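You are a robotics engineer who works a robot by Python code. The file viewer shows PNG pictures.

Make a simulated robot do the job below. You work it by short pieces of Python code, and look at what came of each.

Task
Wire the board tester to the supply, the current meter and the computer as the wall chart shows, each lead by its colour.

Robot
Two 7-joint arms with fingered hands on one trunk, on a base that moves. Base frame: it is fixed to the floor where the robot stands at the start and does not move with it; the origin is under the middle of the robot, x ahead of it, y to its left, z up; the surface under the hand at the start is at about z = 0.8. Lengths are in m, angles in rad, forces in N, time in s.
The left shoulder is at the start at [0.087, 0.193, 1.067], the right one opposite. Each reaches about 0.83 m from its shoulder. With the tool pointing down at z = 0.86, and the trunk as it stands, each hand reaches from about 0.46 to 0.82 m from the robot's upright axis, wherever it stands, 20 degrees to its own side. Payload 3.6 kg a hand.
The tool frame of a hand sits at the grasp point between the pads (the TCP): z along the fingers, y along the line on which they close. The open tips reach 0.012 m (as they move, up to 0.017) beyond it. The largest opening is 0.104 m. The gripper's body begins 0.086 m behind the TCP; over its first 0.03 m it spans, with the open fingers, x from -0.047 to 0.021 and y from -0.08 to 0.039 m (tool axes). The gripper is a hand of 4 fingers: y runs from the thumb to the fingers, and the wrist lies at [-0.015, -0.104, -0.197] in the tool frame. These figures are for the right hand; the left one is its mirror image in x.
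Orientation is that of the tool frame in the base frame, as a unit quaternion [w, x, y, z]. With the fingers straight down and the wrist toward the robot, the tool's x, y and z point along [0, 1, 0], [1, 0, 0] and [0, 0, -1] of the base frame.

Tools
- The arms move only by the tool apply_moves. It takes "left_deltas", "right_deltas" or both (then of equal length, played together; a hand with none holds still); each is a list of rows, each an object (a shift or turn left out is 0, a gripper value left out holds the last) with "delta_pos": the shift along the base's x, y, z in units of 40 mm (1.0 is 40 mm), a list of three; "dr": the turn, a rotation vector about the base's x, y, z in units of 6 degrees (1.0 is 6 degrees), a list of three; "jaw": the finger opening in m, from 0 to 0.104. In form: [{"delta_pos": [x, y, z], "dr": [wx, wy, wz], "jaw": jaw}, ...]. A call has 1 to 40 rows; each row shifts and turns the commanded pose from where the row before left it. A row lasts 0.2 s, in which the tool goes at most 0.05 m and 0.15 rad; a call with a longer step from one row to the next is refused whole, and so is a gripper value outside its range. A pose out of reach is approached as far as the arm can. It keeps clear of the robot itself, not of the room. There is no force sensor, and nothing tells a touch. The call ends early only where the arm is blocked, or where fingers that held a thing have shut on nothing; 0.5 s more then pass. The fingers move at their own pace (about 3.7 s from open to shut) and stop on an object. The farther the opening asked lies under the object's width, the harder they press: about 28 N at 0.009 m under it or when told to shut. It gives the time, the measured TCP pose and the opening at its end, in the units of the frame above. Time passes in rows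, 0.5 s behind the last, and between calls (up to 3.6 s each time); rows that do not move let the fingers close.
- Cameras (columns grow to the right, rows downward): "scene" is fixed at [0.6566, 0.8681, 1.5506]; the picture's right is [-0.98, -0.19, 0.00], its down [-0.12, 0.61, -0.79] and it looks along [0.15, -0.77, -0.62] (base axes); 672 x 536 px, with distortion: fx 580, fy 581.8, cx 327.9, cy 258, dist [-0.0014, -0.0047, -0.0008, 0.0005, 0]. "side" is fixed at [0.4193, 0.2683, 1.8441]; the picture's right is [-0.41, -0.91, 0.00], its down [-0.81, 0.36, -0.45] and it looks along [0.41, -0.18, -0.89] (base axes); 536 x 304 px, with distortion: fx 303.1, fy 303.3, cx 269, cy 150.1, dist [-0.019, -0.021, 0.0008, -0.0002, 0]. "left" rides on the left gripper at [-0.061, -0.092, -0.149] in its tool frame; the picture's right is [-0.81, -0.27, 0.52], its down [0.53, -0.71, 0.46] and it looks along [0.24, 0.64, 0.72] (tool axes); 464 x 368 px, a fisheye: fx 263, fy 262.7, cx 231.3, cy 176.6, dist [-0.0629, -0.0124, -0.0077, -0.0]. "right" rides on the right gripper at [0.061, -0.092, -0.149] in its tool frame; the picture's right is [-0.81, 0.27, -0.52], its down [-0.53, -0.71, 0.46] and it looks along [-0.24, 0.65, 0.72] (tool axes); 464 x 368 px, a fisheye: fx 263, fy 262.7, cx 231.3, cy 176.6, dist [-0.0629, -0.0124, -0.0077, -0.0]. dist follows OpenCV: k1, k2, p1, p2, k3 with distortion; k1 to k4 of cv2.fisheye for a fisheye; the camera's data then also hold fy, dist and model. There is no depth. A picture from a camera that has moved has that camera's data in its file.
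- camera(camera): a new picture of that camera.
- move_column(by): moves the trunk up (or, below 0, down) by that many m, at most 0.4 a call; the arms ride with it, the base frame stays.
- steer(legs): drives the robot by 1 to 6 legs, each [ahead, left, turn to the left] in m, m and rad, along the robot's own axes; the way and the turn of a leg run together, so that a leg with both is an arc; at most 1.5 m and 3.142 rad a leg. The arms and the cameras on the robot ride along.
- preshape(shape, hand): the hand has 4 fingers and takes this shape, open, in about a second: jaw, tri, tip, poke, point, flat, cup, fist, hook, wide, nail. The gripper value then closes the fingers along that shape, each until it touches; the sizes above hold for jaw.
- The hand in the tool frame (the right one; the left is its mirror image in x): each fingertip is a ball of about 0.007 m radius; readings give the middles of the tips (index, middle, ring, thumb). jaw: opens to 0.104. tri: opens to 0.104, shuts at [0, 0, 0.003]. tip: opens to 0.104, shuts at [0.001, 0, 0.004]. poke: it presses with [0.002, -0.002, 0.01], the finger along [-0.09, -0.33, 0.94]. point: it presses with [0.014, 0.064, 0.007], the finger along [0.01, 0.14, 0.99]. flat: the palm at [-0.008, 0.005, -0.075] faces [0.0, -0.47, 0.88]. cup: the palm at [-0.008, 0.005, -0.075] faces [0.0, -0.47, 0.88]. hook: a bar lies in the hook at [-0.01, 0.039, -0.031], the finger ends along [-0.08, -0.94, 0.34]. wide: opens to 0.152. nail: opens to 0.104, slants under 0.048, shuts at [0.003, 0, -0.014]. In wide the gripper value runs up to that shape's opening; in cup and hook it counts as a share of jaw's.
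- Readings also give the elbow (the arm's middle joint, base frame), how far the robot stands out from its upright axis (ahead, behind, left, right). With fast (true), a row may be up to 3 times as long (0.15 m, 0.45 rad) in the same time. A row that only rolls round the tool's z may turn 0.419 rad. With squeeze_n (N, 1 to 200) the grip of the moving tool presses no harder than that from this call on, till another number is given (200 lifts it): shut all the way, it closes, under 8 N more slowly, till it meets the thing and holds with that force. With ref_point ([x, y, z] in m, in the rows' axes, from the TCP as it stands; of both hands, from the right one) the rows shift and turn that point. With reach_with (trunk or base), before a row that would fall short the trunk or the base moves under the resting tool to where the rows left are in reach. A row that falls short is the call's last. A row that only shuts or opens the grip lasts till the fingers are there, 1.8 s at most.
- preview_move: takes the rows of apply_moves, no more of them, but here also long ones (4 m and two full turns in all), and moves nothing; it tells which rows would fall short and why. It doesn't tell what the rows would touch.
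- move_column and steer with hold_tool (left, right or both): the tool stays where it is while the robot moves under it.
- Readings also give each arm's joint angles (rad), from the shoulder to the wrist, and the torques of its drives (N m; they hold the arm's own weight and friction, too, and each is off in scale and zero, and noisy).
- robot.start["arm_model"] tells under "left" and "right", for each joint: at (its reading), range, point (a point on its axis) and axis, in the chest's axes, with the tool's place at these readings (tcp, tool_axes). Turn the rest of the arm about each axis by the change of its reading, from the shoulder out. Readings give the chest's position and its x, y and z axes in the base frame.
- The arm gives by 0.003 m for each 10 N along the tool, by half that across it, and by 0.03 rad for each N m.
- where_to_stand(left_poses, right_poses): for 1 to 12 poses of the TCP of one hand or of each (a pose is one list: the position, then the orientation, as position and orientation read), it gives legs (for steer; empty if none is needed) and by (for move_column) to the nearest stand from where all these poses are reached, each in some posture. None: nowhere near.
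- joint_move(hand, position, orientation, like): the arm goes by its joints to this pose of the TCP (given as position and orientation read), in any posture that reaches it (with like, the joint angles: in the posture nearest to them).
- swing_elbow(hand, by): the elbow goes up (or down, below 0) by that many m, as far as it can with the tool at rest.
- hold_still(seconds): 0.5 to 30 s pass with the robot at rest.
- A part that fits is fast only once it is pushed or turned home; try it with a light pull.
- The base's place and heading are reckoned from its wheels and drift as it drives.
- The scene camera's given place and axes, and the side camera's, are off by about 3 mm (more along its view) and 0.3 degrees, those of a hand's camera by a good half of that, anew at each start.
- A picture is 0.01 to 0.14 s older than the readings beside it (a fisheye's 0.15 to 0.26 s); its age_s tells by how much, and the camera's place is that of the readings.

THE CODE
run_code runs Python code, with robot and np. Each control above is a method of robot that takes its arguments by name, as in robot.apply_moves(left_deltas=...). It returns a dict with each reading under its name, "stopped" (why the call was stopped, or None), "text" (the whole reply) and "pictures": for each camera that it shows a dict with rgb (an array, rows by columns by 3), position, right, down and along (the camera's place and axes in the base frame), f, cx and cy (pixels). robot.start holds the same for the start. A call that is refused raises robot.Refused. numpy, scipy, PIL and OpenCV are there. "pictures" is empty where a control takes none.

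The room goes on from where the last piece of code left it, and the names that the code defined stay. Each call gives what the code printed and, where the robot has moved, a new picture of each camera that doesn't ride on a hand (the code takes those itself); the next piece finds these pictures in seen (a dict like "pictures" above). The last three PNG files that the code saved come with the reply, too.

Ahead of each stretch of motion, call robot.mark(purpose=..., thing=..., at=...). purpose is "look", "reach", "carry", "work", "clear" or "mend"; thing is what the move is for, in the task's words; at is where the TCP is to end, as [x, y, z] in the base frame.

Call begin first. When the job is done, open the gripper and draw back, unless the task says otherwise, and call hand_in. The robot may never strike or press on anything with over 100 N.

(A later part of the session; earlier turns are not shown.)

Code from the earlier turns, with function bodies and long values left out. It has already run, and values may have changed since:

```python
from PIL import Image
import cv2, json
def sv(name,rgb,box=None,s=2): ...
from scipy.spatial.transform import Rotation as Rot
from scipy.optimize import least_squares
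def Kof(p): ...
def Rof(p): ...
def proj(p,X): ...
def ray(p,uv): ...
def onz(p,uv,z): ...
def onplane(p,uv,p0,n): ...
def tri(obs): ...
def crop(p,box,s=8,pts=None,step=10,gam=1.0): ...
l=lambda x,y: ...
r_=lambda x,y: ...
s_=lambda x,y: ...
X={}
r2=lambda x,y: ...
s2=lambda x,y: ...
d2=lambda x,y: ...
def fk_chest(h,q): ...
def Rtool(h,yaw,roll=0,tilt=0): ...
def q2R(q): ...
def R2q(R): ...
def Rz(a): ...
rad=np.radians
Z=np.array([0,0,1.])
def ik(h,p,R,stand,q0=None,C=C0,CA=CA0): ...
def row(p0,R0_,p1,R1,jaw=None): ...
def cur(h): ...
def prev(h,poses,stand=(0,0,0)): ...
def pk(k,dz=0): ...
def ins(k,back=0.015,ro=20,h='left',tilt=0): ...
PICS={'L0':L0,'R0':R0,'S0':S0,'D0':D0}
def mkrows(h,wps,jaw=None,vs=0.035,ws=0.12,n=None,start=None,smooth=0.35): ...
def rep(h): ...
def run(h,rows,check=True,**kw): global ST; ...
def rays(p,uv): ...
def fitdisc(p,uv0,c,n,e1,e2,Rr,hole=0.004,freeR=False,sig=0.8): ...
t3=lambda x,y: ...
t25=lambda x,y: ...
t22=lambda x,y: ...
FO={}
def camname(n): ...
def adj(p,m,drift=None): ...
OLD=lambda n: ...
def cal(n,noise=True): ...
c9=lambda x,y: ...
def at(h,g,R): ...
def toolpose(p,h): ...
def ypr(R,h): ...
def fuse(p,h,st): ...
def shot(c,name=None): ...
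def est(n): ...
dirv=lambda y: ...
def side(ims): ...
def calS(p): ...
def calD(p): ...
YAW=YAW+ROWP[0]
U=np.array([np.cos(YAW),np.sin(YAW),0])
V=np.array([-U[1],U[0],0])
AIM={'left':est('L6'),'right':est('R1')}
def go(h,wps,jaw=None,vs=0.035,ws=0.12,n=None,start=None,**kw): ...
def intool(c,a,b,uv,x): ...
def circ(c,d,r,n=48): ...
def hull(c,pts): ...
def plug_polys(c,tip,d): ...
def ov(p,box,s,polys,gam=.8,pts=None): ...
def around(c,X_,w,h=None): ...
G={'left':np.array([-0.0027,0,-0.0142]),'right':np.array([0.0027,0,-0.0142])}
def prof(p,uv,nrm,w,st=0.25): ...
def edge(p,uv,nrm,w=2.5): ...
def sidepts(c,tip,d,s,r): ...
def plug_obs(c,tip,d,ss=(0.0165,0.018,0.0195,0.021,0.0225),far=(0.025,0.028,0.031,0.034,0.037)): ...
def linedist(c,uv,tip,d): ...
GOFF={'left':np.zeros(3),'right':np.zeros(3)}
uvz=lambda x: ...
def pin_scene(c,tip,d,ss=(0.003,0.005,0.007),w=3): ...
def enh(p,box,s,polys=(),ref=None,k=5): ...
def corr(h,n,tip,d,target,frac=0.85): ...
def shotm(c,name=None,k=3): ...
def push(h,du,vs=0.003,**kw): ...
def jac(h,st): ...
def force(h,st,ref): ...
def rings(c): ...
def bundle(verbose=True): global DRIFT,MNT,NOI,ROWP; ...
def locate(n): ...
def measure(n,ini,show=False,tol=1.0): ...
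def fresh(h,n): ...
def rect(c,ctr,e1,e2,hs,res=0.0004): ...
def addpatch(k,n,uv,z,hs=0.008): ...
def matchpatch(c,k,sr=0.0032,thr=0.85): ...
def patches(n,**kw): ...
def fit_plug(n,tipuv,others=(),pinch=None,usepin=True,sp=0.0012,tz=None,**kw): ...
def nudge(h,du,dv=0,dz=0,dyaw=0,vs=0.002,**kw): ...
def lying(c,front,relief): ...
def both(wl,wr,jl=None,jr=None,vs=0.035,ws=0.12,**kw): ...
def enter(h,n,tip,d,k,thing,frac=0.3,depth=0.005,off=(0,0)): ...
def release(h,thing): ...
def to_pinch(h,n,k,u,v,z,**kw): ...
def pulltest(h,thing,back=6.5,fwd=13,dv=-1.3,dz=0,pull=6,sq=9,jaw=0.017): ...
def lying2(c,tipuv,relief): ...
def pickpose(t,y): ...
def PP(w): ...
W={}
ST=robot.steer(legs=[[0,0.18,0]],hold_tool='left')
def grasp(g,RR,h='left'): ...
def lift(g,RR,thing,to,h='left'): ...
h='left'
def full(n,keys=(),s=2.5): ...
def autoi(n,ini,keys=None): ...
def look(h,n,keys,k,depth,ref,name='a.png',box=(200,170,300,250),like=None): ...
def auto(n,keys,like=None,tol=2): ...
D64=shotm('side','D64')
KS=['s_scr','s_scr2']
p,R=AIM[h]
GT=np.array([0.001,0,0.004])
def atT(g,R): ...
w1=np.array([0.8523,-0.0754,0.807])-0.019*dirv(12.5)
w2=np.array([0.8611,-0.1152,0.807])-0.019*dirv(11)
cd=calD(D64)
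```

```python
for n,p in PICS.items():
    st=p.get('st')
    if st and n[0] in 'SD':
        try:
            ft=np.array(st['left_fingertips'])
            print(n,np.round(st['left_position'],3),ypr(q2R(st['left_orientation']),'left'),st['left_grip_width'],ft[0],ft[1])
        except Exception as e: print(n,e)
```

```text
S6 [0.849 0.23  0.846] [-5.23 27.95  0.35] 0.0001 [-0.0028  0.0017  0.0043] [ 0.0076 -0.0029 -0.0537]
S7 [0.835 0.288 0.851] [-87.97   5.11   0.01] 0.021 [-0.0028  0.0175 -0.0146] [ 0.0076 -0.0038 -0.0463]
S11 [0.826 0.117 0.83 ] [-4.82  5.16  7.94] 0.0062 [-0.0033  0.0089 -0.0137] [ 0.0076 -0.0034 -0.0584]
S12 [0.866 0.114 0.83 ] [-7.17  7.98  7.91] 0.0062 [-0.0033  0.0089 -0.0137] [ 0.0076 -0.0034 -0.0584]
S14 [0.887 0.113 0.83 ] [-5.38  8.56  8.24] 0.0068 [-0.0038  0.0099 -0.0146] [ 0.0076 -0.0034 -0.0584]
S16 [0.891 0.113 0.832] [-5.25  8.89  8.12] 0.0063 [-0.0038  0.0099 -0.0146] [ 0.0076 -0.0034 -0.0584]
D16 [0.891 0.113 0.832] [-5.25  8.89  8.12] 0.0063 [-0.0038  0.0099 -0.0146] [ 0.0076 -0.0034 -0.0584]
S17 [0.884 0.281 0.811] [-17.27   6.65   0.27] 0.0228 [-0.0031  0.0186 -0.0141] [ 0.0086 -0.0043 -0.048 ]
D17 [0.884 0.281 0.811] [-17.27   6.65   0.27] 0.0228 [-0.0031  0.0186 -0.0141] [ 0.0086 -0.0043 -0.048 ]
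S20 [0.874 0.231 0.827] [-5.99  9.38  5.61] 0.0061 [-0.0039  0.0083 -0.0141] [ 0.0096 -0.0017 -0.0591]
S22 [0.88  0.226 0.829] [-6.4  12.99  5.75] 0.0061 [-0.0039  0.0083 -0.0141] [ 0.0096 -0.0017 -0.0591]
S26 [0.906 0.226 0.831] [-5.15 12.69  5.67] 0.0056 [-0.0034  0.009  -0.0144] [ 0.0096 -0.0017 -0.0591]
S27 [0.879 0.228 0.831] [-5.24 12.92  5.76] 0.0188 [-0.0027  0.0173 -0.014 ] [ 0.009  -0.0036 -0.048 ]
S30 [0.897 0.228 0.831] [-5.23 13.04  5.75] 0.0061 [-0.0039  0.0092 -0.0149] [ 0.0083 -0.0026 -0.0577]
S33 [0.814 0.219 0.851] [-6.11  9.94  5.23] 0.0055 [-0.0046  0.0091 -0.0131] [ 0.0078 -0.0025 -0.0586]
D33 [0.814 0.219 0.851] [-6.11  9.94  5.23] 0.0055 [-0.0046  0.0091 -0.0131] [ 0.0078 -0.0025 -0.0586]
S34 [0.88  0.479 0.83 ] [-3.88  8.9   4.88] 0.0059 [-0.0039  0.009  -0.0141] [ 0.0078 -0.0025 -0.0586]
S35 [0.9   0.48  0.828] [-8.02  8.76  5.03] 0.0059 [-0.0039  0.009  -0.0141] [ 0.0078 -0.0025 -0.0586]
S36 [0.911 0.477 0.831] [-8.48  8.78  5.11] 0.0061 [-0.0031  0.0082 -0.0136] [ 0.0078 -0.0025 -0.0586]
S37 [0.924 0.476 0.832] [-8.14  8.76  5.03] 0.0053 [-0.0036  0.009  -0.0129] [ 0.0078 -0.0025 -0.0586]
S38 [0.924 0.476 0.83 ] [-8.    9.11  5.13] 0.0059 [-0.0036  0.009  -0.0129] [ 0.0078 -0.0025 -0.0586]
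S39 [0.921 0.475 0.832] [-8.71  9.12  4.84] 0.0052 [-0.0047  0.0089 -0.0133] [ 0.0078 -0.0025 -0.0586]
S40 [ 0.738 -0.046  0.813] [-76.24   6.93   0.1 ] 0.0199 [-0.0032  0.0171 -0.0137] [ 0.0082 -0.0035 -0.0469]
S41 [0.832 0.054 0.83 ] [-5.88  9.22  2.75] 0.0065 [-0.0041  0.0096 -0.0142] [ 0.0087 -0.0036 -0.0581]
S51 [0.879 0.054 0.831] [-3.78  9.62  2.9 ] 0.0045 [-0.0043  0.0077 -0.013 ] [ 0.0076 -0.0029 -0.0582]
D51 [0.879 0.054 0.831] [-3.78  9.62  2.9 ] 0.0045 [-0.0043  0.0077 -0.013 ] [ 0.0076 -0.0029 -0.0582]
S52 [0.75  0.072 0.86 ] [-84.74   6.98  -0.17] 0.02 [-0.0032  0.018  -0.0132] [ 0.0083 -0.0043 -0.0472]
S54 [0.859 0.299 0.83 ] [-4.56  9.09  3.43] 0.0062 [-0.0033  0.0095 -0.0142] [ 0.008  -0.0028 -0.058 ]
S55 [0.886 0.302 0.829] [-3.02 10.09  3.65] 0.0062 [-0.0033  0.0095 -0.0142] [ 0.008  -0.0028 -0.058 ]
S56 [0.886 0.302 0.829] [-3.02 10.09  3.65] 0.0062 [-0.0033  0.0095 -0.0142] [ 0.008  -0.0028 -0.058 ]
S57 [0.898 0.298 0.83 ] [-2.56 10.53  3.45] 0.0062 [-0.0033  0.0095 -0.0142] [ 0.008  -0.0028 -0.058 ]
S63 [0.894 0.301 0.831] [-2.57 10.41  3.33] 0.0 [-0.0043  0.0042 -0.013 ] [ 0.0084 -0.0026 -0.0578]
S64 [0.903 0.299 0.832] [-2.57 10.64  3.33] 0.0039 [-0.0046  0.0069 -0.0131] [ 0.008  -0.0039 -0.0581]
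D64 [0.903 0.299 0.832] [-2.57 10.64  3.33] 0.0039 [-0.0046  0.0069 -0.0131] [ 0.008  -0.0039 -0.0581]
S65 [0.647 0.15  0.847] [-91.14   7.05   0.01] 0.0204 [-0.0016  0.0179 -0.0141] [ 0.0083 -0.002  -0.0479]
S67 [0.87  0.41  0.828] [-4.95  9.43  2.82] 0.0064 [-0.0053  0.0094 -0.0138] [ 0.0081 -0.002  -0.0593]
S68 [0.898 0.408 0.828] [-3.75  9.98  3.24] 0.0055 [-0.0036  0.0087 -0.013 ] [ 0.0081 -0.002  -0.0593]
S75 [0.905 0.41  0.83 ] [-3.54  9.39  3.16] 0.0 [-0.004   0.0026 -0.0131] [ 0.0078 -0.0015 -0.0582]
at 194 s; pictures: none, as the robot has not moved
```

```python
S82=shotm('scene','S82'); cs=calS(S82)
auto('R20',['DATA','USB','AUX','t_scr1','t_scr2','c_scr1'])
a,b=est('R20')
def toolgrid(c,a,b,x=0.015,ys=(-0.04,-0.02,0,0.02,0.04,0.06),zs=(-0.12,-0.1,-0.08,-0.06,-0.04,-0.02,0)):
    L=[proj(c,np.array([a+b@[x,y,zs[0]],a+b@[x,y,zs[-1]]])) for y in ys]+[proj(c,np.array([a+b@[x,ys[0],z],a+b@[x,ys[-1],z]])) for z in zs]
    return L
ov(cs,(315,20,440,150),7,toolgrid(cs,a,b),gam=.8).save('a.png')
p=PICS['S52']; c2=calS(p); a2,b2=np.array(p['st']['left_position']),q2R(p['st']['left_orientation'])
p=PICS['S7']; c3=calS(p); a3,b3=np.array(p['st']['left_position']),q2R(p['st']['left_orientation'])
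side([ov(c2,around(c2,a2+0.05*Z,50),6,toolgrid(c2,a2,b2,x=0.03),gam=.7),ov(c3,around(c3,a3+0.05*Z,50),6,toolgrid(c3,a3,b3,x=0.03),gam=.7)]).save('b.png')
side([crop(PICS['L65'],(325,20,385,60),10,gam=.9),crop(PICS['L65'],(265,15,295,40),14,gam=.6)]).save('c.png')
```

```text
R20 noise [-0.19 -0.03  0.36  0.41  0.44 -2.03] res sig [ 0.2 -0.6 -0.3 -0.4  0.3 -0.2 -0.  -0.4 -0.5  0.8  0.2  0.3 -0.4  0.1  0.2  0.2  0.5  0.3  0.3  0.2 -0.5 -0.4] pose [ 0.7857 -0.1169  1.0704]
['DATA', 'USB', 'AUX', 't_scr1', 't_scr2', 'c_scr1', 'mv1', 'tv1', 'tv2', 'chip1', 'chip2']
at 194 s; pictures: a.png, b.png, c.png
```

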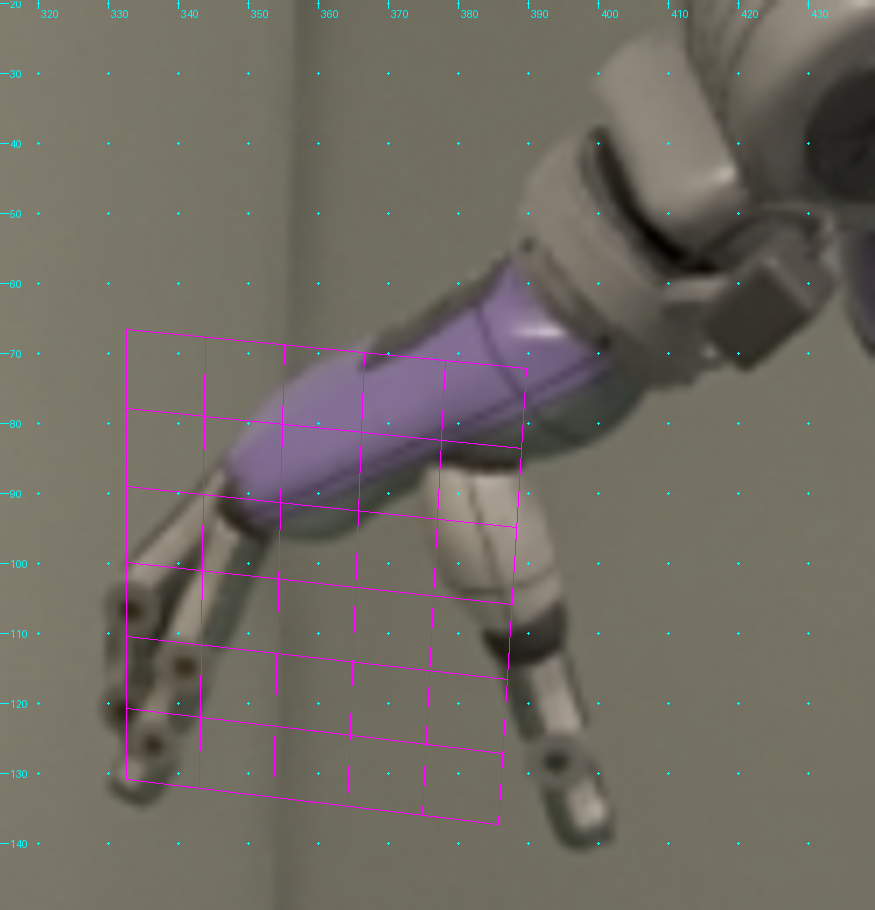

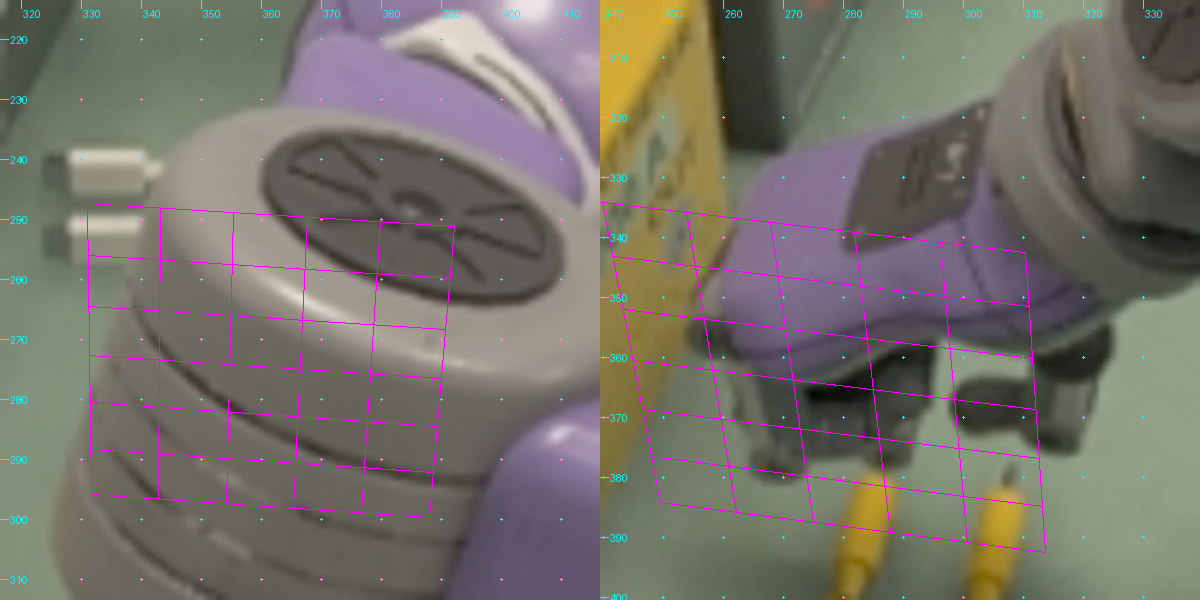

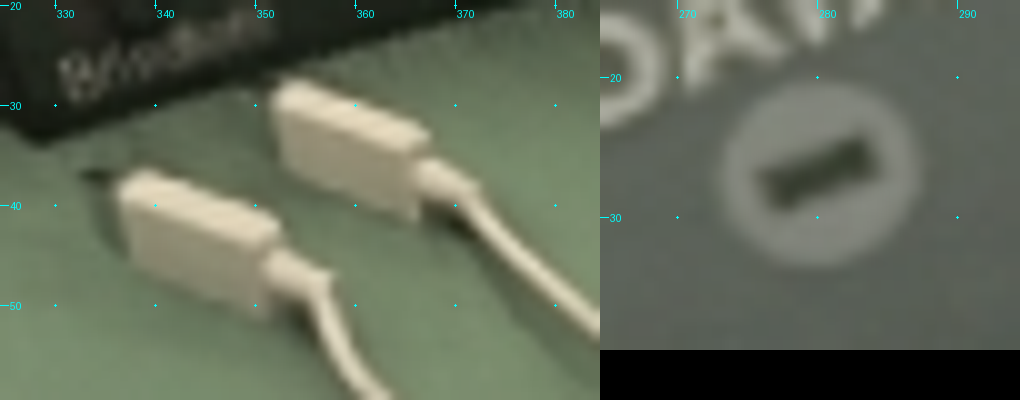

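```python
release('left','black plug in the supply MINUS')
TW=rad(20); G['right']=GT.copy()
Rp=Rtool('right',rad(12.5),0,TW)
robot.mark(purpose='reach',thing='first plug of the white lead',at=at('right',w1,Rp)[0].tolist())
ST=robot.preshape(shape='tip',hand='right'); AIM['right']=cur('right')
p,R=AIM['left']
wl=[(p-0.012*U+0.045*Z,R),(np.array([0.80,0.49,0.915]),Rtool('left',rad(-30),0,rad(7))),(np.array([0.68,0.50,0.93]),Rtool('left',rad(-70),0,rad(3)))]
wr=[at('right',w1+0.05*Z,Rp)]
both(wl,wr,jl=0.04,jr=0.024,vs=0.03,ws=0.09,squeeze_n=200)
h='right'
fresh(h,'R21'); S83=shotm('scene','S83'); cs=calS(S83)
Image.fromarray(np.clip(PICS['R21']['rgb'],0,255).astype(np.uint8)).resize((1160,920),Image.BICUBIC).save('a.png')
side([ov(cs,around(cs,X[k]-0.015*U,22),9,plug_polys(cs,X[k]+.014*U,U)[:1],gam=.55) for k in ('SM','SP','IN')]).save('b.png')
```

```text
left t 195.4 p [0.9166 0.4779 0.8321] yaw -3.21 pitch 9.72 roll 2.83 w 0.019 stopped None
  tips [[-0.0036, 0.0164, -0.0142], [0.008, -0.0046, -0.0486], [0.025, -0.0069, -0.0557], [-0.0026, -0.0174, -0.015]]
  q [2.36, 0.712, -1.965, 1.606, 1.218, -1.679, 2.539] tau [16.07, -0.65, 6.57, -0.99, -0.56, -0.51, -0.07] elbow [0.6739, 0.5946, 1.1035] chest [0.3752, 0.2399, 1.0769]
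NOT RUN: left hand would fall short: row 12, 13, 14, 15, 16 (row 12: joint 4 at its end (1 is at the shoulder); short by 0.013 m and 0.07 rad; the last pose is in reach with the trunk moved by -0.15 m; with reach_with the robot looks for a place from which the rows are in reach)
left fingertips at the last pose, as now bent (base frame): [[0.697, 0.505, 0.943], [0.673, 0.51, 0.976], [0.664, 0.525, 0.984], [0.664, 0.493, 0.945]]
right fingertips at the last pose, as now bent (base frame): [[0.845, -0.136, 0.859], [0.808, -0.081, 0.9], [0.79, -0.08, 0.9], [0.82, -0.021, 0.859]]
Traceback (most recent call last):
  File "code116", line 9, in <module>
    both(wl,wr,jl=0.04,jr=0.024,vs=0.03,ws=0.09,squeeze_n=200)
    ~~~~^^^^^^^^^^^^^^^^^^^^^^^^^^^^^^^^^^^^^^^^^^^^^^^^^^^^^^
  File "code53", line 11, in both
    run(('left','right'),(a,b),**kw); AIM['left']=(np.array(wl[-1][0],float),wl[-1][1]); AIM['right']=(np.array(wr[-1][0],float),wr[-1][1])
    ~~~^^^^^^^^^^^^^^^^^^^^^^^^^^^^^
  File "code8", line 33, in run
    if 'every row is in reach' not in t: print('NOT RUN:',t); raise RuntimeError('preview')
                                                              ^^^^^^^^^^^^^^^^^^^^^^^^^^^^^
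RuntimeError: preview
at 196 s; pictures: scene, side
```

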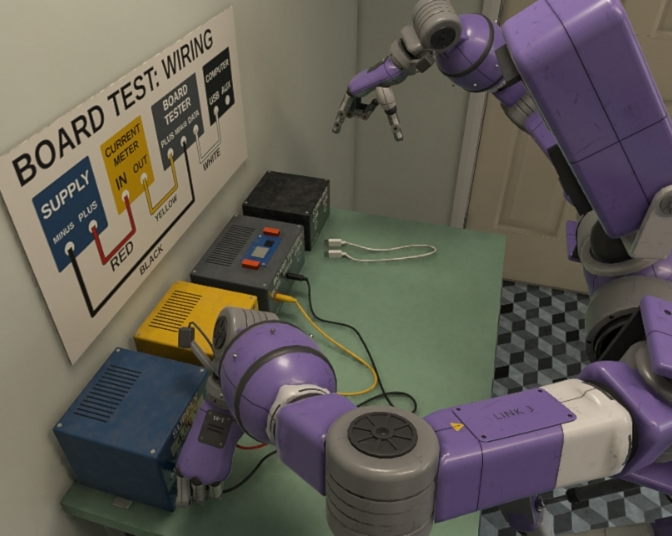

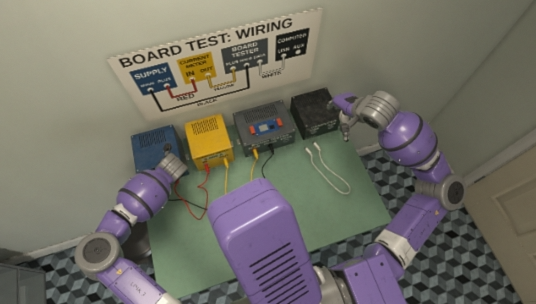

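```python
robot.mark(purpose='reach',thing='first plug of the white lead',at=at('right',w1,Rp)[0].tolist())
wl=[(p-0.012*U+0.045*Z,R),(np.array([0.77,0.61,0.91]),Rtool('left',rad(-15),rad(3),rad(9)))]
both(wl,wr,jl=0.04,jr=0.024,vs=0.03,ws=0.09,squeeze_n=200)
h='right'
fresh(h,'R21'); S83=shotm('scene','S83'); cs=calS(S83)
Image.fromarray(np.clip(PICS['R21']['rgb'],0,255).astype(np.uint8)).resize((1160,920),Image.BICUBIC).save('a.png')
side([ov(cs,around(cs,X[k]-0.015*U,22),9,plug_polys(cs,X[k]+.014*U,U)[:1],gam=.55) for k in ('SM','SP','IN')]).save('b.png')
```

```text
left t 199.9 p [0.7697 0.6105 0.9076] yaw -14.17 pitch 8.93 roll 3.06 w 0.0397 stopped None
  tips [[-0.0018, 0.0269, -0.0124], [0.008, -0.0051, -0.0464], [0.025, -0.0069, -0.0557], [-0.0018, -0.0285, -0.0144]]
  q [2.695, 1.454, -1.967, 2.244, 1.11, -1.838, 2.138] tau [7.79, -5.15, 6.36, -0.72, -0.64, -0.21, -0.09] elbow [0.4906, 0.7308, 1.0853] chest [0.3748, 0.24, 1.0765]
right t 199.9 p [ 0.8322 -0.0799  0.8596] yaw 12.40 pitch 20.02 roll -0.21 w 0.0227 stopped None
  tips [[0.0002, 0.0185, 0.0044], [-0.0096, -0.0034, -0.0475], [-0.0249, -0.0076, -0.0565], [-0.0003, -0.0204, 0.0026]]
  q [1.857, 0.991, -1.272, 2.07, -2.424, 1.866, -0.86] tau [12.63, 1.17, 6.34, 1.14, -0.71, 0.17, -0.01] elbow [0.5408, -0.2126, 1.0147] chest [0.3748, 0.24, 1.0765]
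R21 [ 0.8322 -0.0814  0.86  ] [12.64 20.02 -0.37]
at 200 s; pictures: scene, side, a.png, b.png
```

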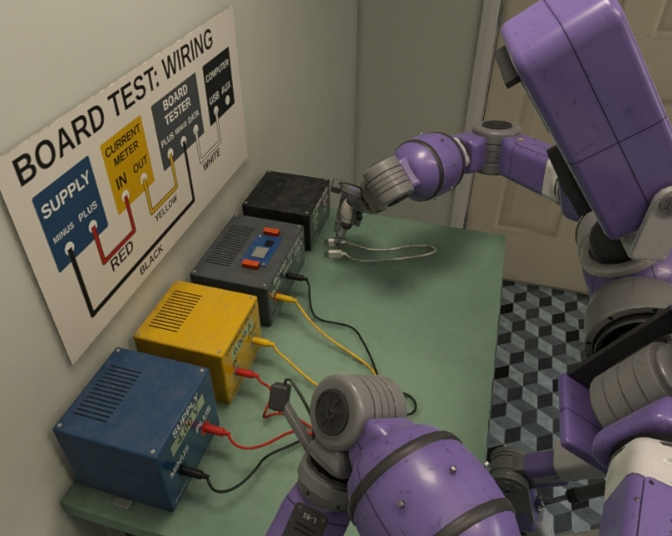

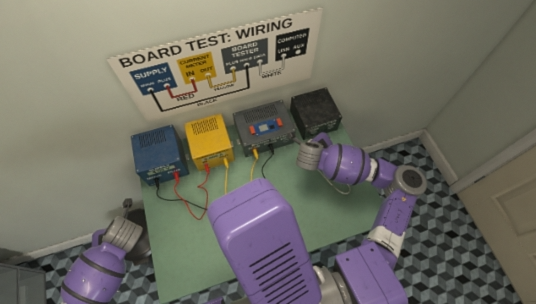

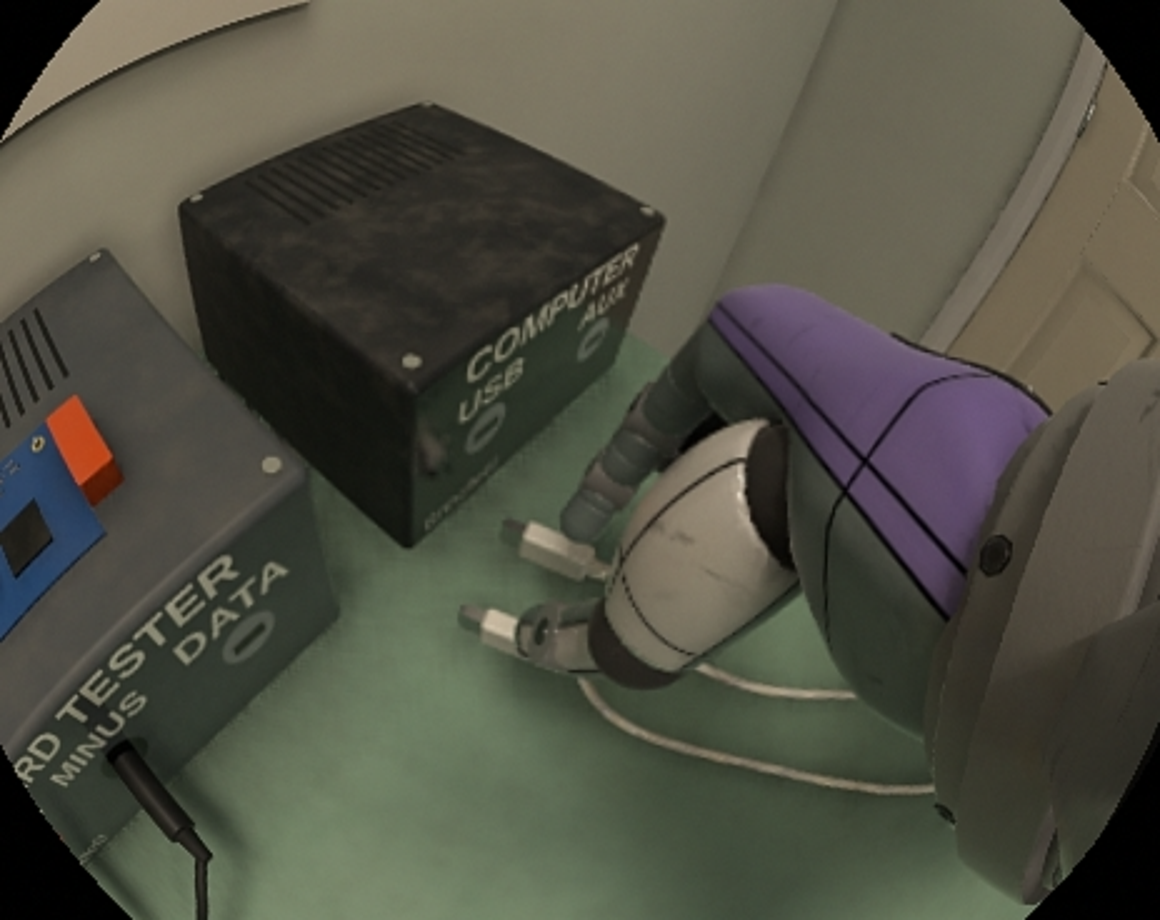

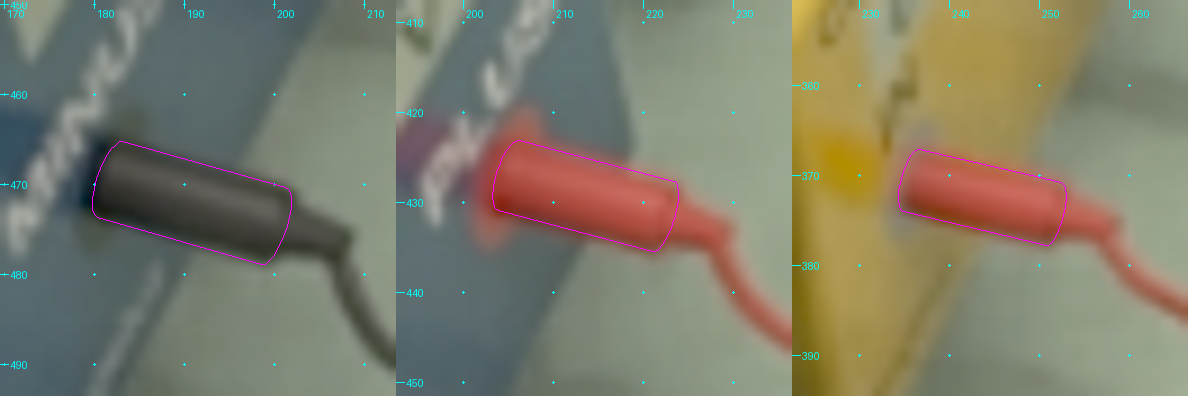

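```python
KC=['DATA','USB','AUX','t_scr2','c_scr1','c_scr2','b2']
auto('R21',KC+['t_scr4'])
UP=dict(L=0.028,W=0.016,T=0.008,tl=0.010,tw=0.012,tt=0.0045)
def boxedges(f,Rm,x0,x1,w,t):
    # plug frame: x along tongue, y thin way, z wide way
    P=lambda i,j,k: f+Rm@np.array([(x0,x1)[i],(j-.5)*t,(k-.5)*w])
    E=[]
    for j in (0,1):
        for k in (0,1): E.append((P(0,j,k),P(1,j,k),Rm[:,1]*(2*j-1),Rm[:,2]*(2*k-1)))
    for i in (0,1):
        for k in (0,1): E.append((P(i,0,k),P(i,1,k),Rm[:,0]*(2*i-1),Rm[:,2]*(2*k-1)))
        for j in (0,1): E.append((P(i,j,0),P(i,j,1),Rm[:,0]*(2*i-1),Rm[:,1]*(2*j-1)))
    return E
def usb_polys(c,f,Rm,D=None,tongue=True):
    D=D or UP; L=[]
    for E in [boxedges(f,Rm,-D['L'],0,D['W'],D['T'])]+([boxedges(f,Rm,0,D['tl'],D['tw'],D['tt'])] if tongue else []):
        for a,b,n1,n2 in E:
            v=c['position']-(a+b)/2
            if max(v@n1,v@n2)>0: L.append(proj(c,np.array([a,b])))
    return L
def standing(x,y,yaw,D=None): return np.array([x,y,0.7995+(D or UP)['W']/2]),Rtool('right',rad(yaw))
views=[cal('R21'),cal('R20'),cal('L65'),calS(S82)]
P1=standing(0.8523,-0.0754,13); P2=standing(0.8611,-0.1152,11.3)
def showW(P,ws=(26,16,16,13),ovl=True):
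    return side([ov(c,around(c,P[0]-0.010*P[1][:,0],w),int(round(330/2/w)),usb_polys(c,*P) if ovl else [],gam=.9) for c,w in zip(views,ws)])
def stack(ims):
    im=Image.new('RGB',(max(i.width for i in ims),sum(i.height for i in ims))); y=0
    for i in ims: im.paste(i,(0,y)); y+=i.height
    return im
stack([showW(P2),showW(P1)]).save('a.png')
crop(cal('R21'),(175,195,255,275),12,gam=.9).save('b.png')
```

```text
R21 noise [  1.39  -2.49  -2.62   4.54  -3.5  -23.87] res sig [ 0.4 -0.7 -0.5 -0.3  0.2 -0.2  1.   0.9  0.8 -0.  -1.4 -0.9 -1.3  0.8] pose [ 0.8321 -0.0826  0.8642]
['DATA', 'USB', 'AUX', 't_scr2', 'c_scr1', 'b2', 't_scr4']
at 200 s; pictures: a.png, b.png
```

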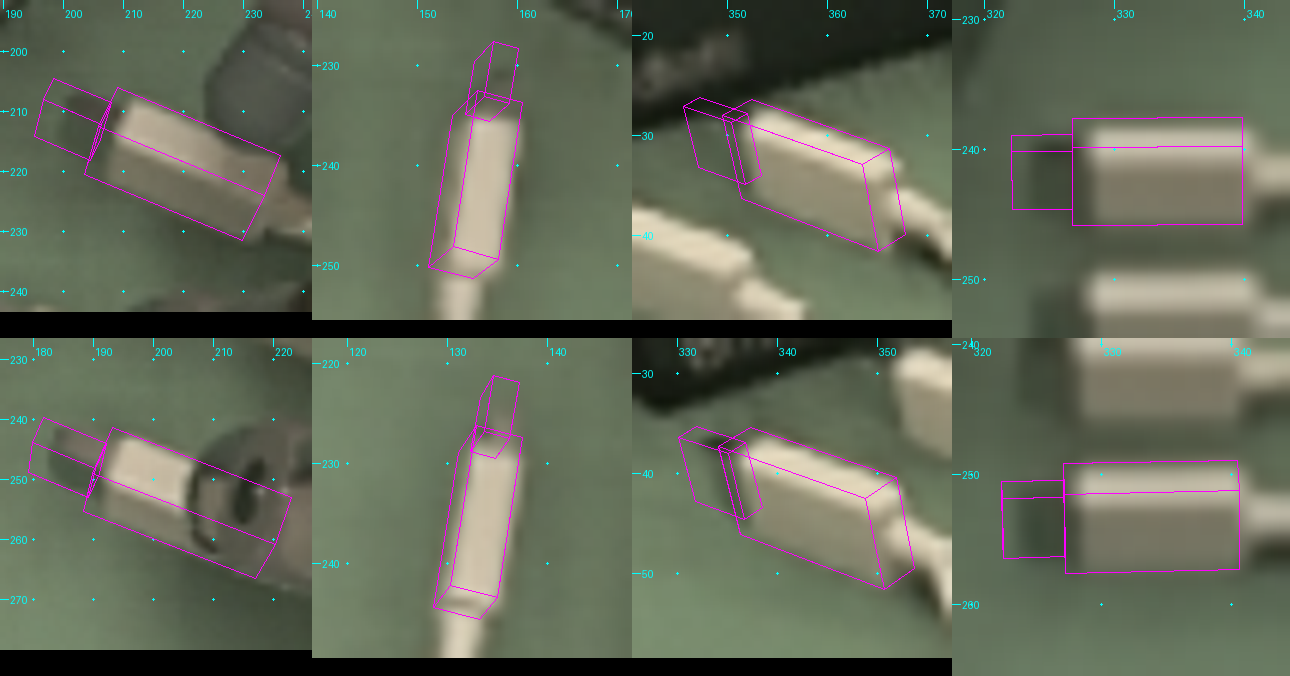

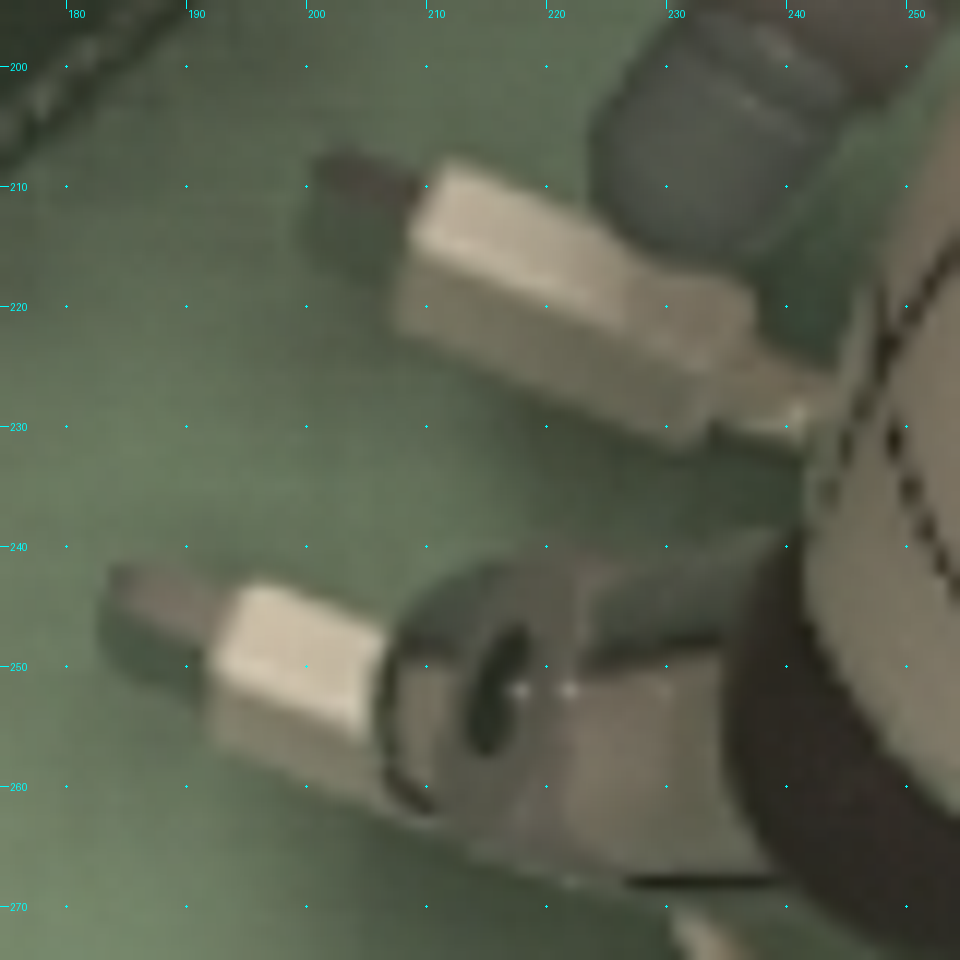

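```python
c=cal('R21'); print({k:(FO['R21'][k]-proj(c,X[k])[0]).round(2) for k in FO['R21']})
ims=[ov(c,around(c,X[k],8),12,[proj(c,circ(X[k],Z,0.0025))],gam=.7) for k in ['t_scr2','t_scr4','c_scr1','c_scr2','b2']]
ims2=[ov(c,around(c,X[k],14),10,[proj(c,circ(X[k]-0.000*U,U,0.0106))],gam=.7) for k in ['DATA','USB','AUX']]+[ov(c,around(c,X['TM']-.012*U,24),6,plug_polys(c,X['TM']+.014*U,U)[:1],gam=.5)]
a,b=est('R21'); ft=np.array(ST['right_fingertips'])
def balls(c,a,b,ft,r=.007): return [proj(c,circ(a+b@f,(a+b@f-c['position'])/np.linalg.norm(a+b@f-c['position']),r)) for f in ft]
stack([side(ims),side(ims2),side([ov(c,(195,185,275,275),5,balls(c,a,b,ft[[0,3]]),gam=.7),ov(cs,around(cs,a+0.02*Z,25),9,balls(cs,a,b,ft[[0,3]]),gam=.7)])]).save('a.png')
print({n:(NOI[n]*1e3).round(1) for n in NOI if n[0]=='R'})
```

```text
{'DATA': array([-0.13,  0.25]), 'USB': array([0.14, 0.09]), 'AUX': array([-0.04,  0.05]), 't_scr2': array([-0.36, -0.34]), 'c_scr1': array([-0.28,  0.01]), 'b2': array([0.46, 0.3 ]), 't_scr4': array([ 0.36, -0.24])}
{'R0': array([-0. , -0.5, -0.1,  1.1,  0.9,  1.1]), 'R1': array([ 0.3,  0.2, -0.7,  0.6, -0.5, -0.7]), 'R17': array([ 0. , -0.3,  0.1, -0.2,  0.9, -1.4]), 'R30': array([-0.6, -0.5,  1. ,  0.2, -0. ,  0.8]), 'R39': array([ 0. , -0. ,  1. ,  1. ,  1.8, -4. ]), 'R52': array([ 0.1,  0.8,  0.6, -1.1,  1.6, -3.9]), 'R20': array([-0.2, -0. ,  0.4,  0.4,  0.4, -2. ]), 'R21': array([  1.4,  -2.5,  -2.6,   4.5,  -3.5, -23.9])}
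at 200 s; pictures: a.png
```

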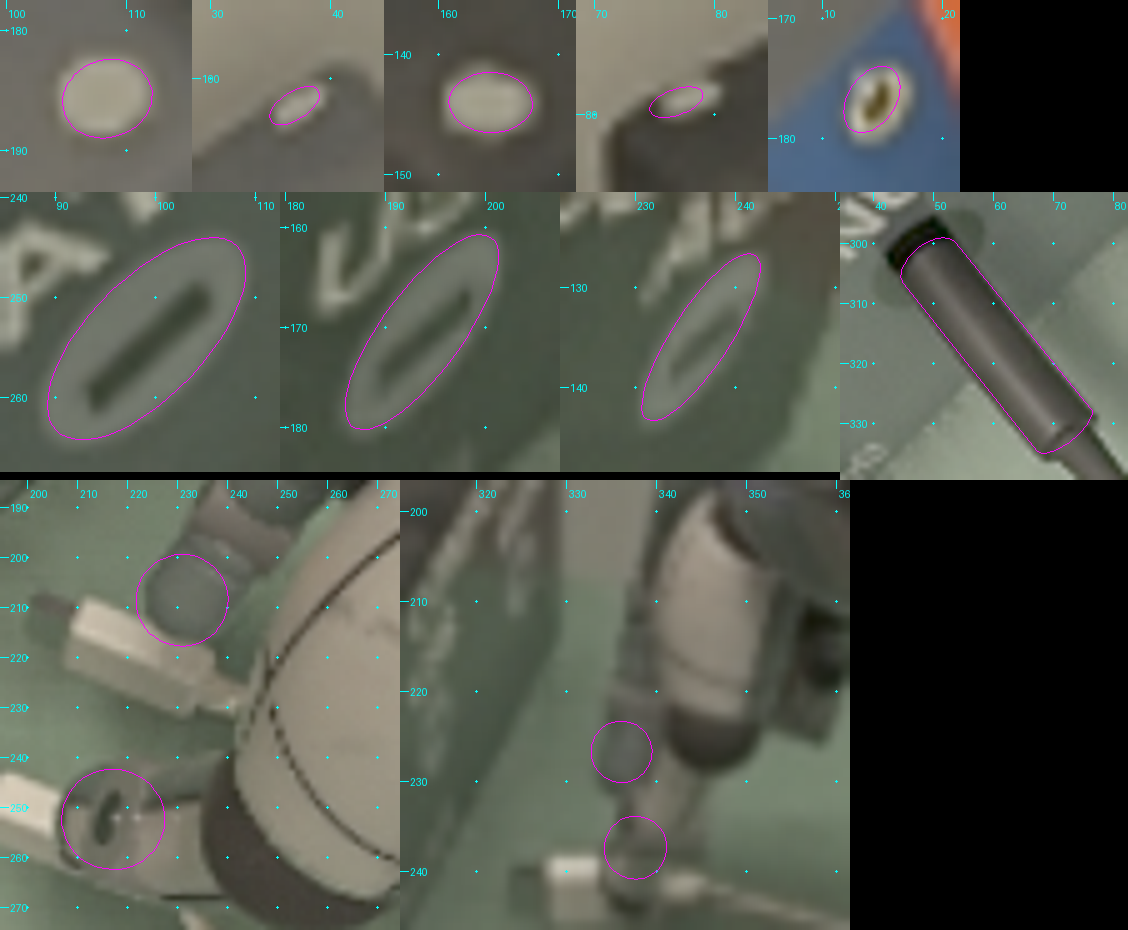

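```python
from scipy.special import ndtr
def boxfaces(c,f,Rm,x0,x1,w,t):
    P=lambda i,j,k: f+Rm@np.array([(x0,x1)[i],(j-.5)*t,(k-.5)*w]); F=[]
    for ax in range(3):
        for s in (0,1):
            q=[]
            for (m,n_) in ((0,0),(0,1),(1,1),(1,0)):
                idx=[m,n_]; idx.insert(ax,s); q.append(P(*idx))
            q=np.array(q); nrm=Rm[:,ax]*(2*s-1); v=c['position']-q.mean(0)
            F.append((q,nrm@v/np.linalg.norm(v)))
    return F
def cover(poly,px,sg):
    ctr=poly.mean(0); cv=np.ones(len(px)); ds=[]
    for i in range(len(poly)):
        a,b=poly[i],poly[(i+1)%len(poly)]; n=np.array([b[1]-a[1],a[0]-b[0]]); n/=np.linalg.norm(n)+1e-12
        if n@(ctr-a)<0: n=-n
        ds.append(ndtr((px-a)@n/sg))
    return np.clip(ds[0]+ds[2]-1,0,1)*np.clip(ds[1]+ds[3]-1,0,1)
def usb_region(c,f,Rm,D,back,tongue,m=2.5,excl=()):
    pts=np.concatenate([q for q,_ in boxfaces(c,f,Rm,-min(back,D['L']),0,D['W'],D['T'])]+([q for q,_ in boxfaces(c,f,Rm,0,D['tl'],D['tw'],D['tt'])] if tongue else []))
    uv=proj(c,pts); H=cv2.convexHull(uv.astype(np.float32)); lo=np.floor(uv.min(0)-m-1).astype(int); hi=np.ceil(uv.max(0)+m+1).astype(int)
    px=np.array([(u,v) for u in range(lo[0],hi[0]+1) for v in range(lo[1],hi[1]+1) if cv2.pointPolygonTest(H,(float(u),float(v)),True)>-m],float)
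    for e in excl:
        if len(e)==3 and np.isscalar(e[0]): px=px[np.hypot(px[:,0]-e[0],px[:,1]-e[1])>e[2]]
        else: px=px[[cv2.pointPolygonTest(np.array(e,np.float32),(float(u),float(v)),False)<0 for u,v in px]]
    vis=[cs_>0.02 for q,cs_ in boxfaces(c,f,Rm,-D['L'],0,D['W'],D['T'])]
    return px,vis
def usb_model(c,f,Rm,D,px,vis,sg):
    B=[cover(proj(c,q),px,sg) for (q,_),v in zip(boxfaces(c,f,Rm,-D['L'],0,D['W'],D['T']),vis) if v]
    T=[cover(proj(c,q),px,sg) for i,((q,_),v) in enumerate(zip(boxfaces(c,f,Rm,0,D['tl'],D['tw'],D['tt']),vis)) if v and i!=0]
    if vis[1]: B=[x*(1-np.clip(sum(T),0,1)) for x in B]
    else: T=[x*(1-np.clip(sum(B),0,1)) for x in T]
    bg=1-np.clip(sum(B)+sum(T),0,1); d=(px-px.mean(0))/10
    A=np.array(B+T+[bg,bg*d[:,0],bg*d[:,1]]).T
    I=np.asarray(c['rgb'],float)[px[:,1].astype(int),px[:,0].astype(int)]
    col=np.linalg.solve(A.T@A+0.02*np.eye(A.shape[1]),A.T@(I-I.mean(0)))
    return (A@col+I.mean(0)-I).ravel()
D=dict(UP,L=0.026,W=0.0145,tl=0.009)
x0=np.array([850,-75.9,13,858.3,-115.7,11.3,26,14.5,8,9,11.5,4.5])
def un(x):
    D=dict(L=x[6]*1e-3,W=x[7]*1e-3,T=x[8]*1e-3,tl=x[9]*1e-3,tw=x[10]*1e-3,tt=x[11]*1e-3)
    return D,[standing(x[0]*1e-3,x[1]*1e-3,x[2],D),standing(x[3]*1e-3,x[4]*1e-3,x[5],D)]
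x=np.r_[x0,np.zeros(8)]
def shifted(c,s): q=dict(c); q['cx']=c['cx']+s[0]; q['cy']=c['cy']+s[1]; return q
for it in range(3):
    D,Ps=un(x); regs=[]
    for i,c in enumerate(views):
        for P in Ps:
            rel=proj(c,P[0]-(D['L']+0.005)*P[1][:,0])[0]; sc=np.linalg.norm(proj(c,P[0])[0]-proj(c,P[0]+0.001*c['right'])[0])
            regs.append(usb_region(c,*P,D,1,True,m=2,excl=[(rel[0],rel[1],5.5*sc)]+([(231,208,10),(219,252,14)] if i==0 else [])))
    def f(x):
        D,Ps=un(x); r=[]; j=0
        for i,c in enumerate(views):
            for P in Ps: r.append(usb_model(shifted(c,x[12+2*i:14+2*i]),*P,D,*regs[j],0.6)/15); j+=1
        return np.concatenate(r+[x[12:]/np.repeat([.3,.3,.3,.15],2)])
    so=least_squares(f,x,diff_step=None,x_scale=1,loss='soft_l1'); x=so.x
print(x.round(2))
UP,(P1,P2)=un(x)
stack([showW(P2),showW(P1)]).save('a.png')
```

```text
[ 850.39  -76.58   12.6   858.49 -116.32   11.5    26.86   13.      8.7     9.05   12.51    4.38   -0.17   -0.27   -0.1     0.09   -0.09   -0.58
    0.15   -0.11]
at 200 s; pictures: a.png
```

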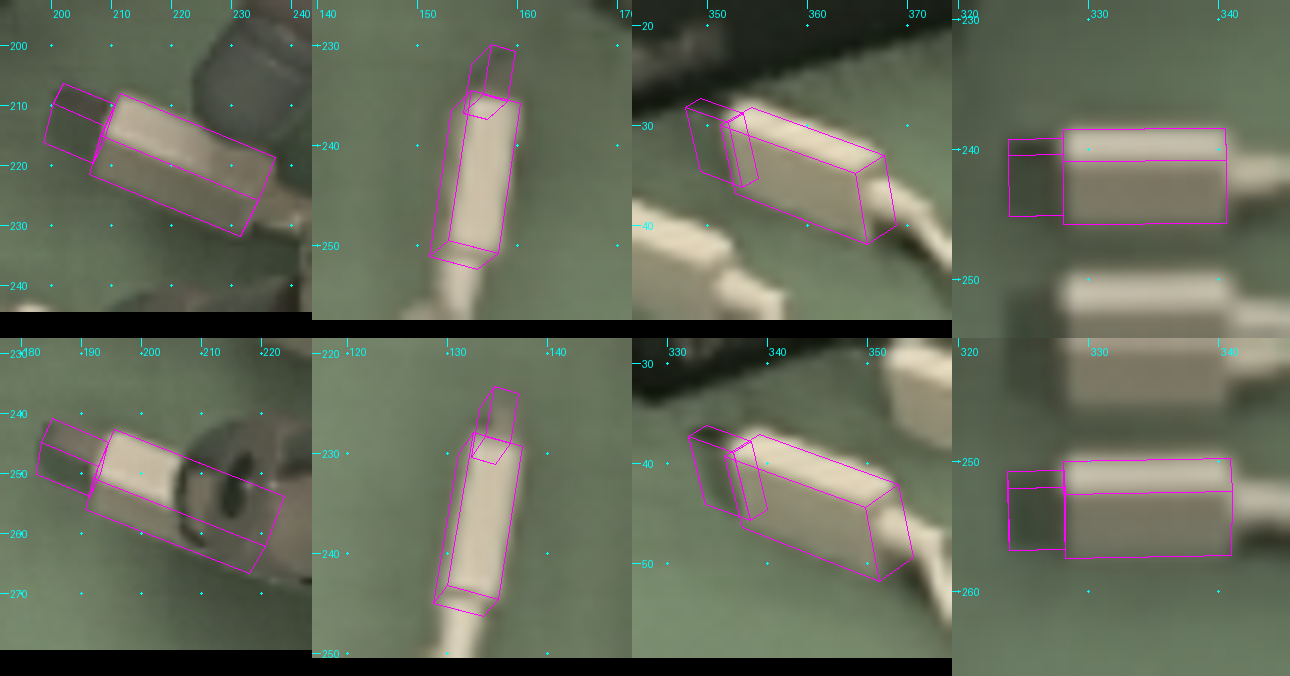

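```python
G['right']=np.array([0.0,-0.001,0.0035])
Rp=Rtool('right',rad(12.6),rad(-4),TW)
g1=P1[0]-0.0175*P1[1][:,0]; g1[2]=0.8063
def aimto(h,n,pose,rot=0.0):
    """command that should bring the seen pose to 'pose' (keeps the seen offset between aim and hand)"""
    a,b=est(n); dR=Rot.from_rotvec(Rot.from_matrix(AIM[h][1]@b.T).as_rotvec()*rot).as_matrix()
    return (pose[0]+AIM[h][0]-a,dR@pose[1])
a,b=est('R21'); print(ypr(b,h), a-AIM[h][0])
go(h,[aimto(h,'R21',at(h,g1+0.017*Z,Rp),rot=.7)],vs=.015)
fresh(h,'R22'); auto('R22',KC,like='R21'); a,b=est('R22'); print(ypr(b,h),'pinch-g',a+b@G[h]-g1)
S84=shotm('scene','S84'); cs=calS(S84); c=cal('R22'); ft=np.array(ST['right_fingertips'])
side([ov(c,(175,180,275,280),6,balls(c,a,b,ft[[0,3]])+usb_polys(c,*P1),gam=.7),ov(cs,around(cs,a+0.01*Z,20),15,balls(cs,a,b,ft[[0,3]]),gam=.7)]).save('a.png')
```

```text
[13.92 19.34 -0.57] [ 0.0006 -0.0025  0.0038]
right t 201.1 p [ 0.8309 -0.079   0.8239] yaw 12.55 pitch 20.35 roll -3.67 w 0.0227 stopped None
  tips [[0.0002, 0.0185, 0.0044], [-0.0096, -0.0034, -0.0475], [-0.0249, -0.0076, -0.0565], [-0.0003, -0.0204, 0.0026]]
  q [1.854, 0.965, -1.415, 2.061, -2.52, 1.836, -0.759] tau [12.35, 0.97, 6.24, 1.25, -0.73, 0.09, -0.03] elbow [0.5499, -0.209, 1.0048] chest [0.374, 0.2399, 1.0757]
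  aim [ 0.8317 -0.0789  0.8229] [13.05 20.41 -3.86]
R22 [ 0.831  -0.079   0.8255] [12.79 20.27 -3.83]
R22 noise [-0.51 -0.61 -0.02  4.49  1.21  2.48] res sig [ 0.5 -1.2 -0.2  0.3  0.6 -0.7 -0.1  1.3 -0.3  0.3 -0.8 -0.3] pose [ 0.832  -0.0797  0.8263]
['DATA', 'USB', 'AUX', 't_scr2', 'c_scr1', 'b2']
[12.8  20.38 -4.11] pinch-g [-0.0002  0.0017  0.0167]
at 201 s; pictures: scene, side, a.png
```

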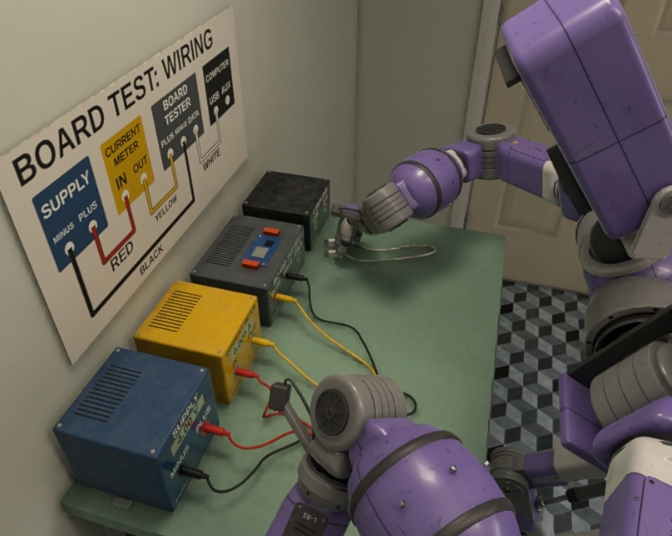

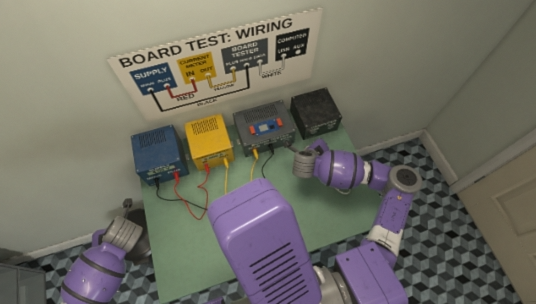

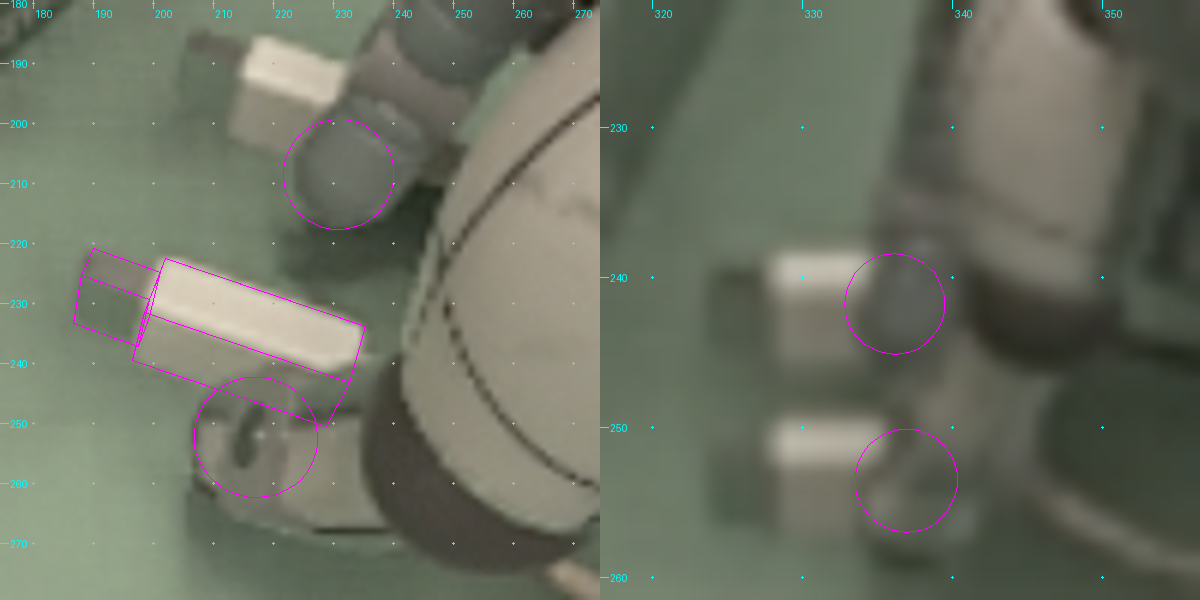

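```python
w=aimto(h,'R22',at(h,g1,b),rot=1)
go(h,[w],vs=.008)
print(force(h,ST,PICS['R22']['st']))
fresh(h,'R23'); auto('R23',KC,like='R22'); a,b=est('R23'); print(ypr(b,h),'pinch-g',a+b@G[h]-g1)
S85=shotm('scene','S85'); cs=calS(S85); c=cal('R23'); ft=np.array(ST['right_fingertips'])
side([ov(c,(175,180,275,280),6,balls(c,a,b,ft[[0,3]])+usb_polys(c,*P1),gam=.7),ov(cs,around(cs,a+0.01*Z,20),15,balls(cs,a,b,ft[[0,3]]),gam=.7)]).save('a.png')
```

```text
right t 202.3 p [ 0.8314 -0.0796  0.8131] yaw 12.65 pitch 20.85 roll -3.39 w 0.0258 stopped None
  tips [[0.0002, 0.0185, 0.0044], [-0.0096, -0.0034, -0.0475], [-0.0249, -0.0076, -0.0565], [0.0008, -0.0194, 0.0028]]
  q [1.829, 0.97, -1.424, 2.051, -2.541, 1.803, -0.747] tau [7.67, 2.19, 2.54, -0.54, 0.16, 0.11, -0.21] elbow [0.5444, -0.2081, 1.0023] chest [0.3744, 0.24, 1.0762]
  aim [ 0.832  -0.0805  0.8062] [13.05 20.41 -3.86]
[  2.7  -3.  -11.6]
R23 [ 0.8313 -0.0808  0.8129] [12.74 20.73 -3.35]
R23 noise [-1.25  1.13  0.7   5.11  3.46  3.2 ] res sig [ 0.8 -0.4 -0.  -0.1  0.9 -1.6 -0.8  2.7 -0.7  1.1 -0.  -1.3] pose [ 0.8319 -0.0809  0.812 ]
['DATA', 'USB', 'AUX', 't_scr2', 'c_scr1', 'b2']
[12.66 20.79 -3.71] pinch-g [-0.0003  0.0005  0.0023]
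at 202 s; pictures: scene, side, a.png
```

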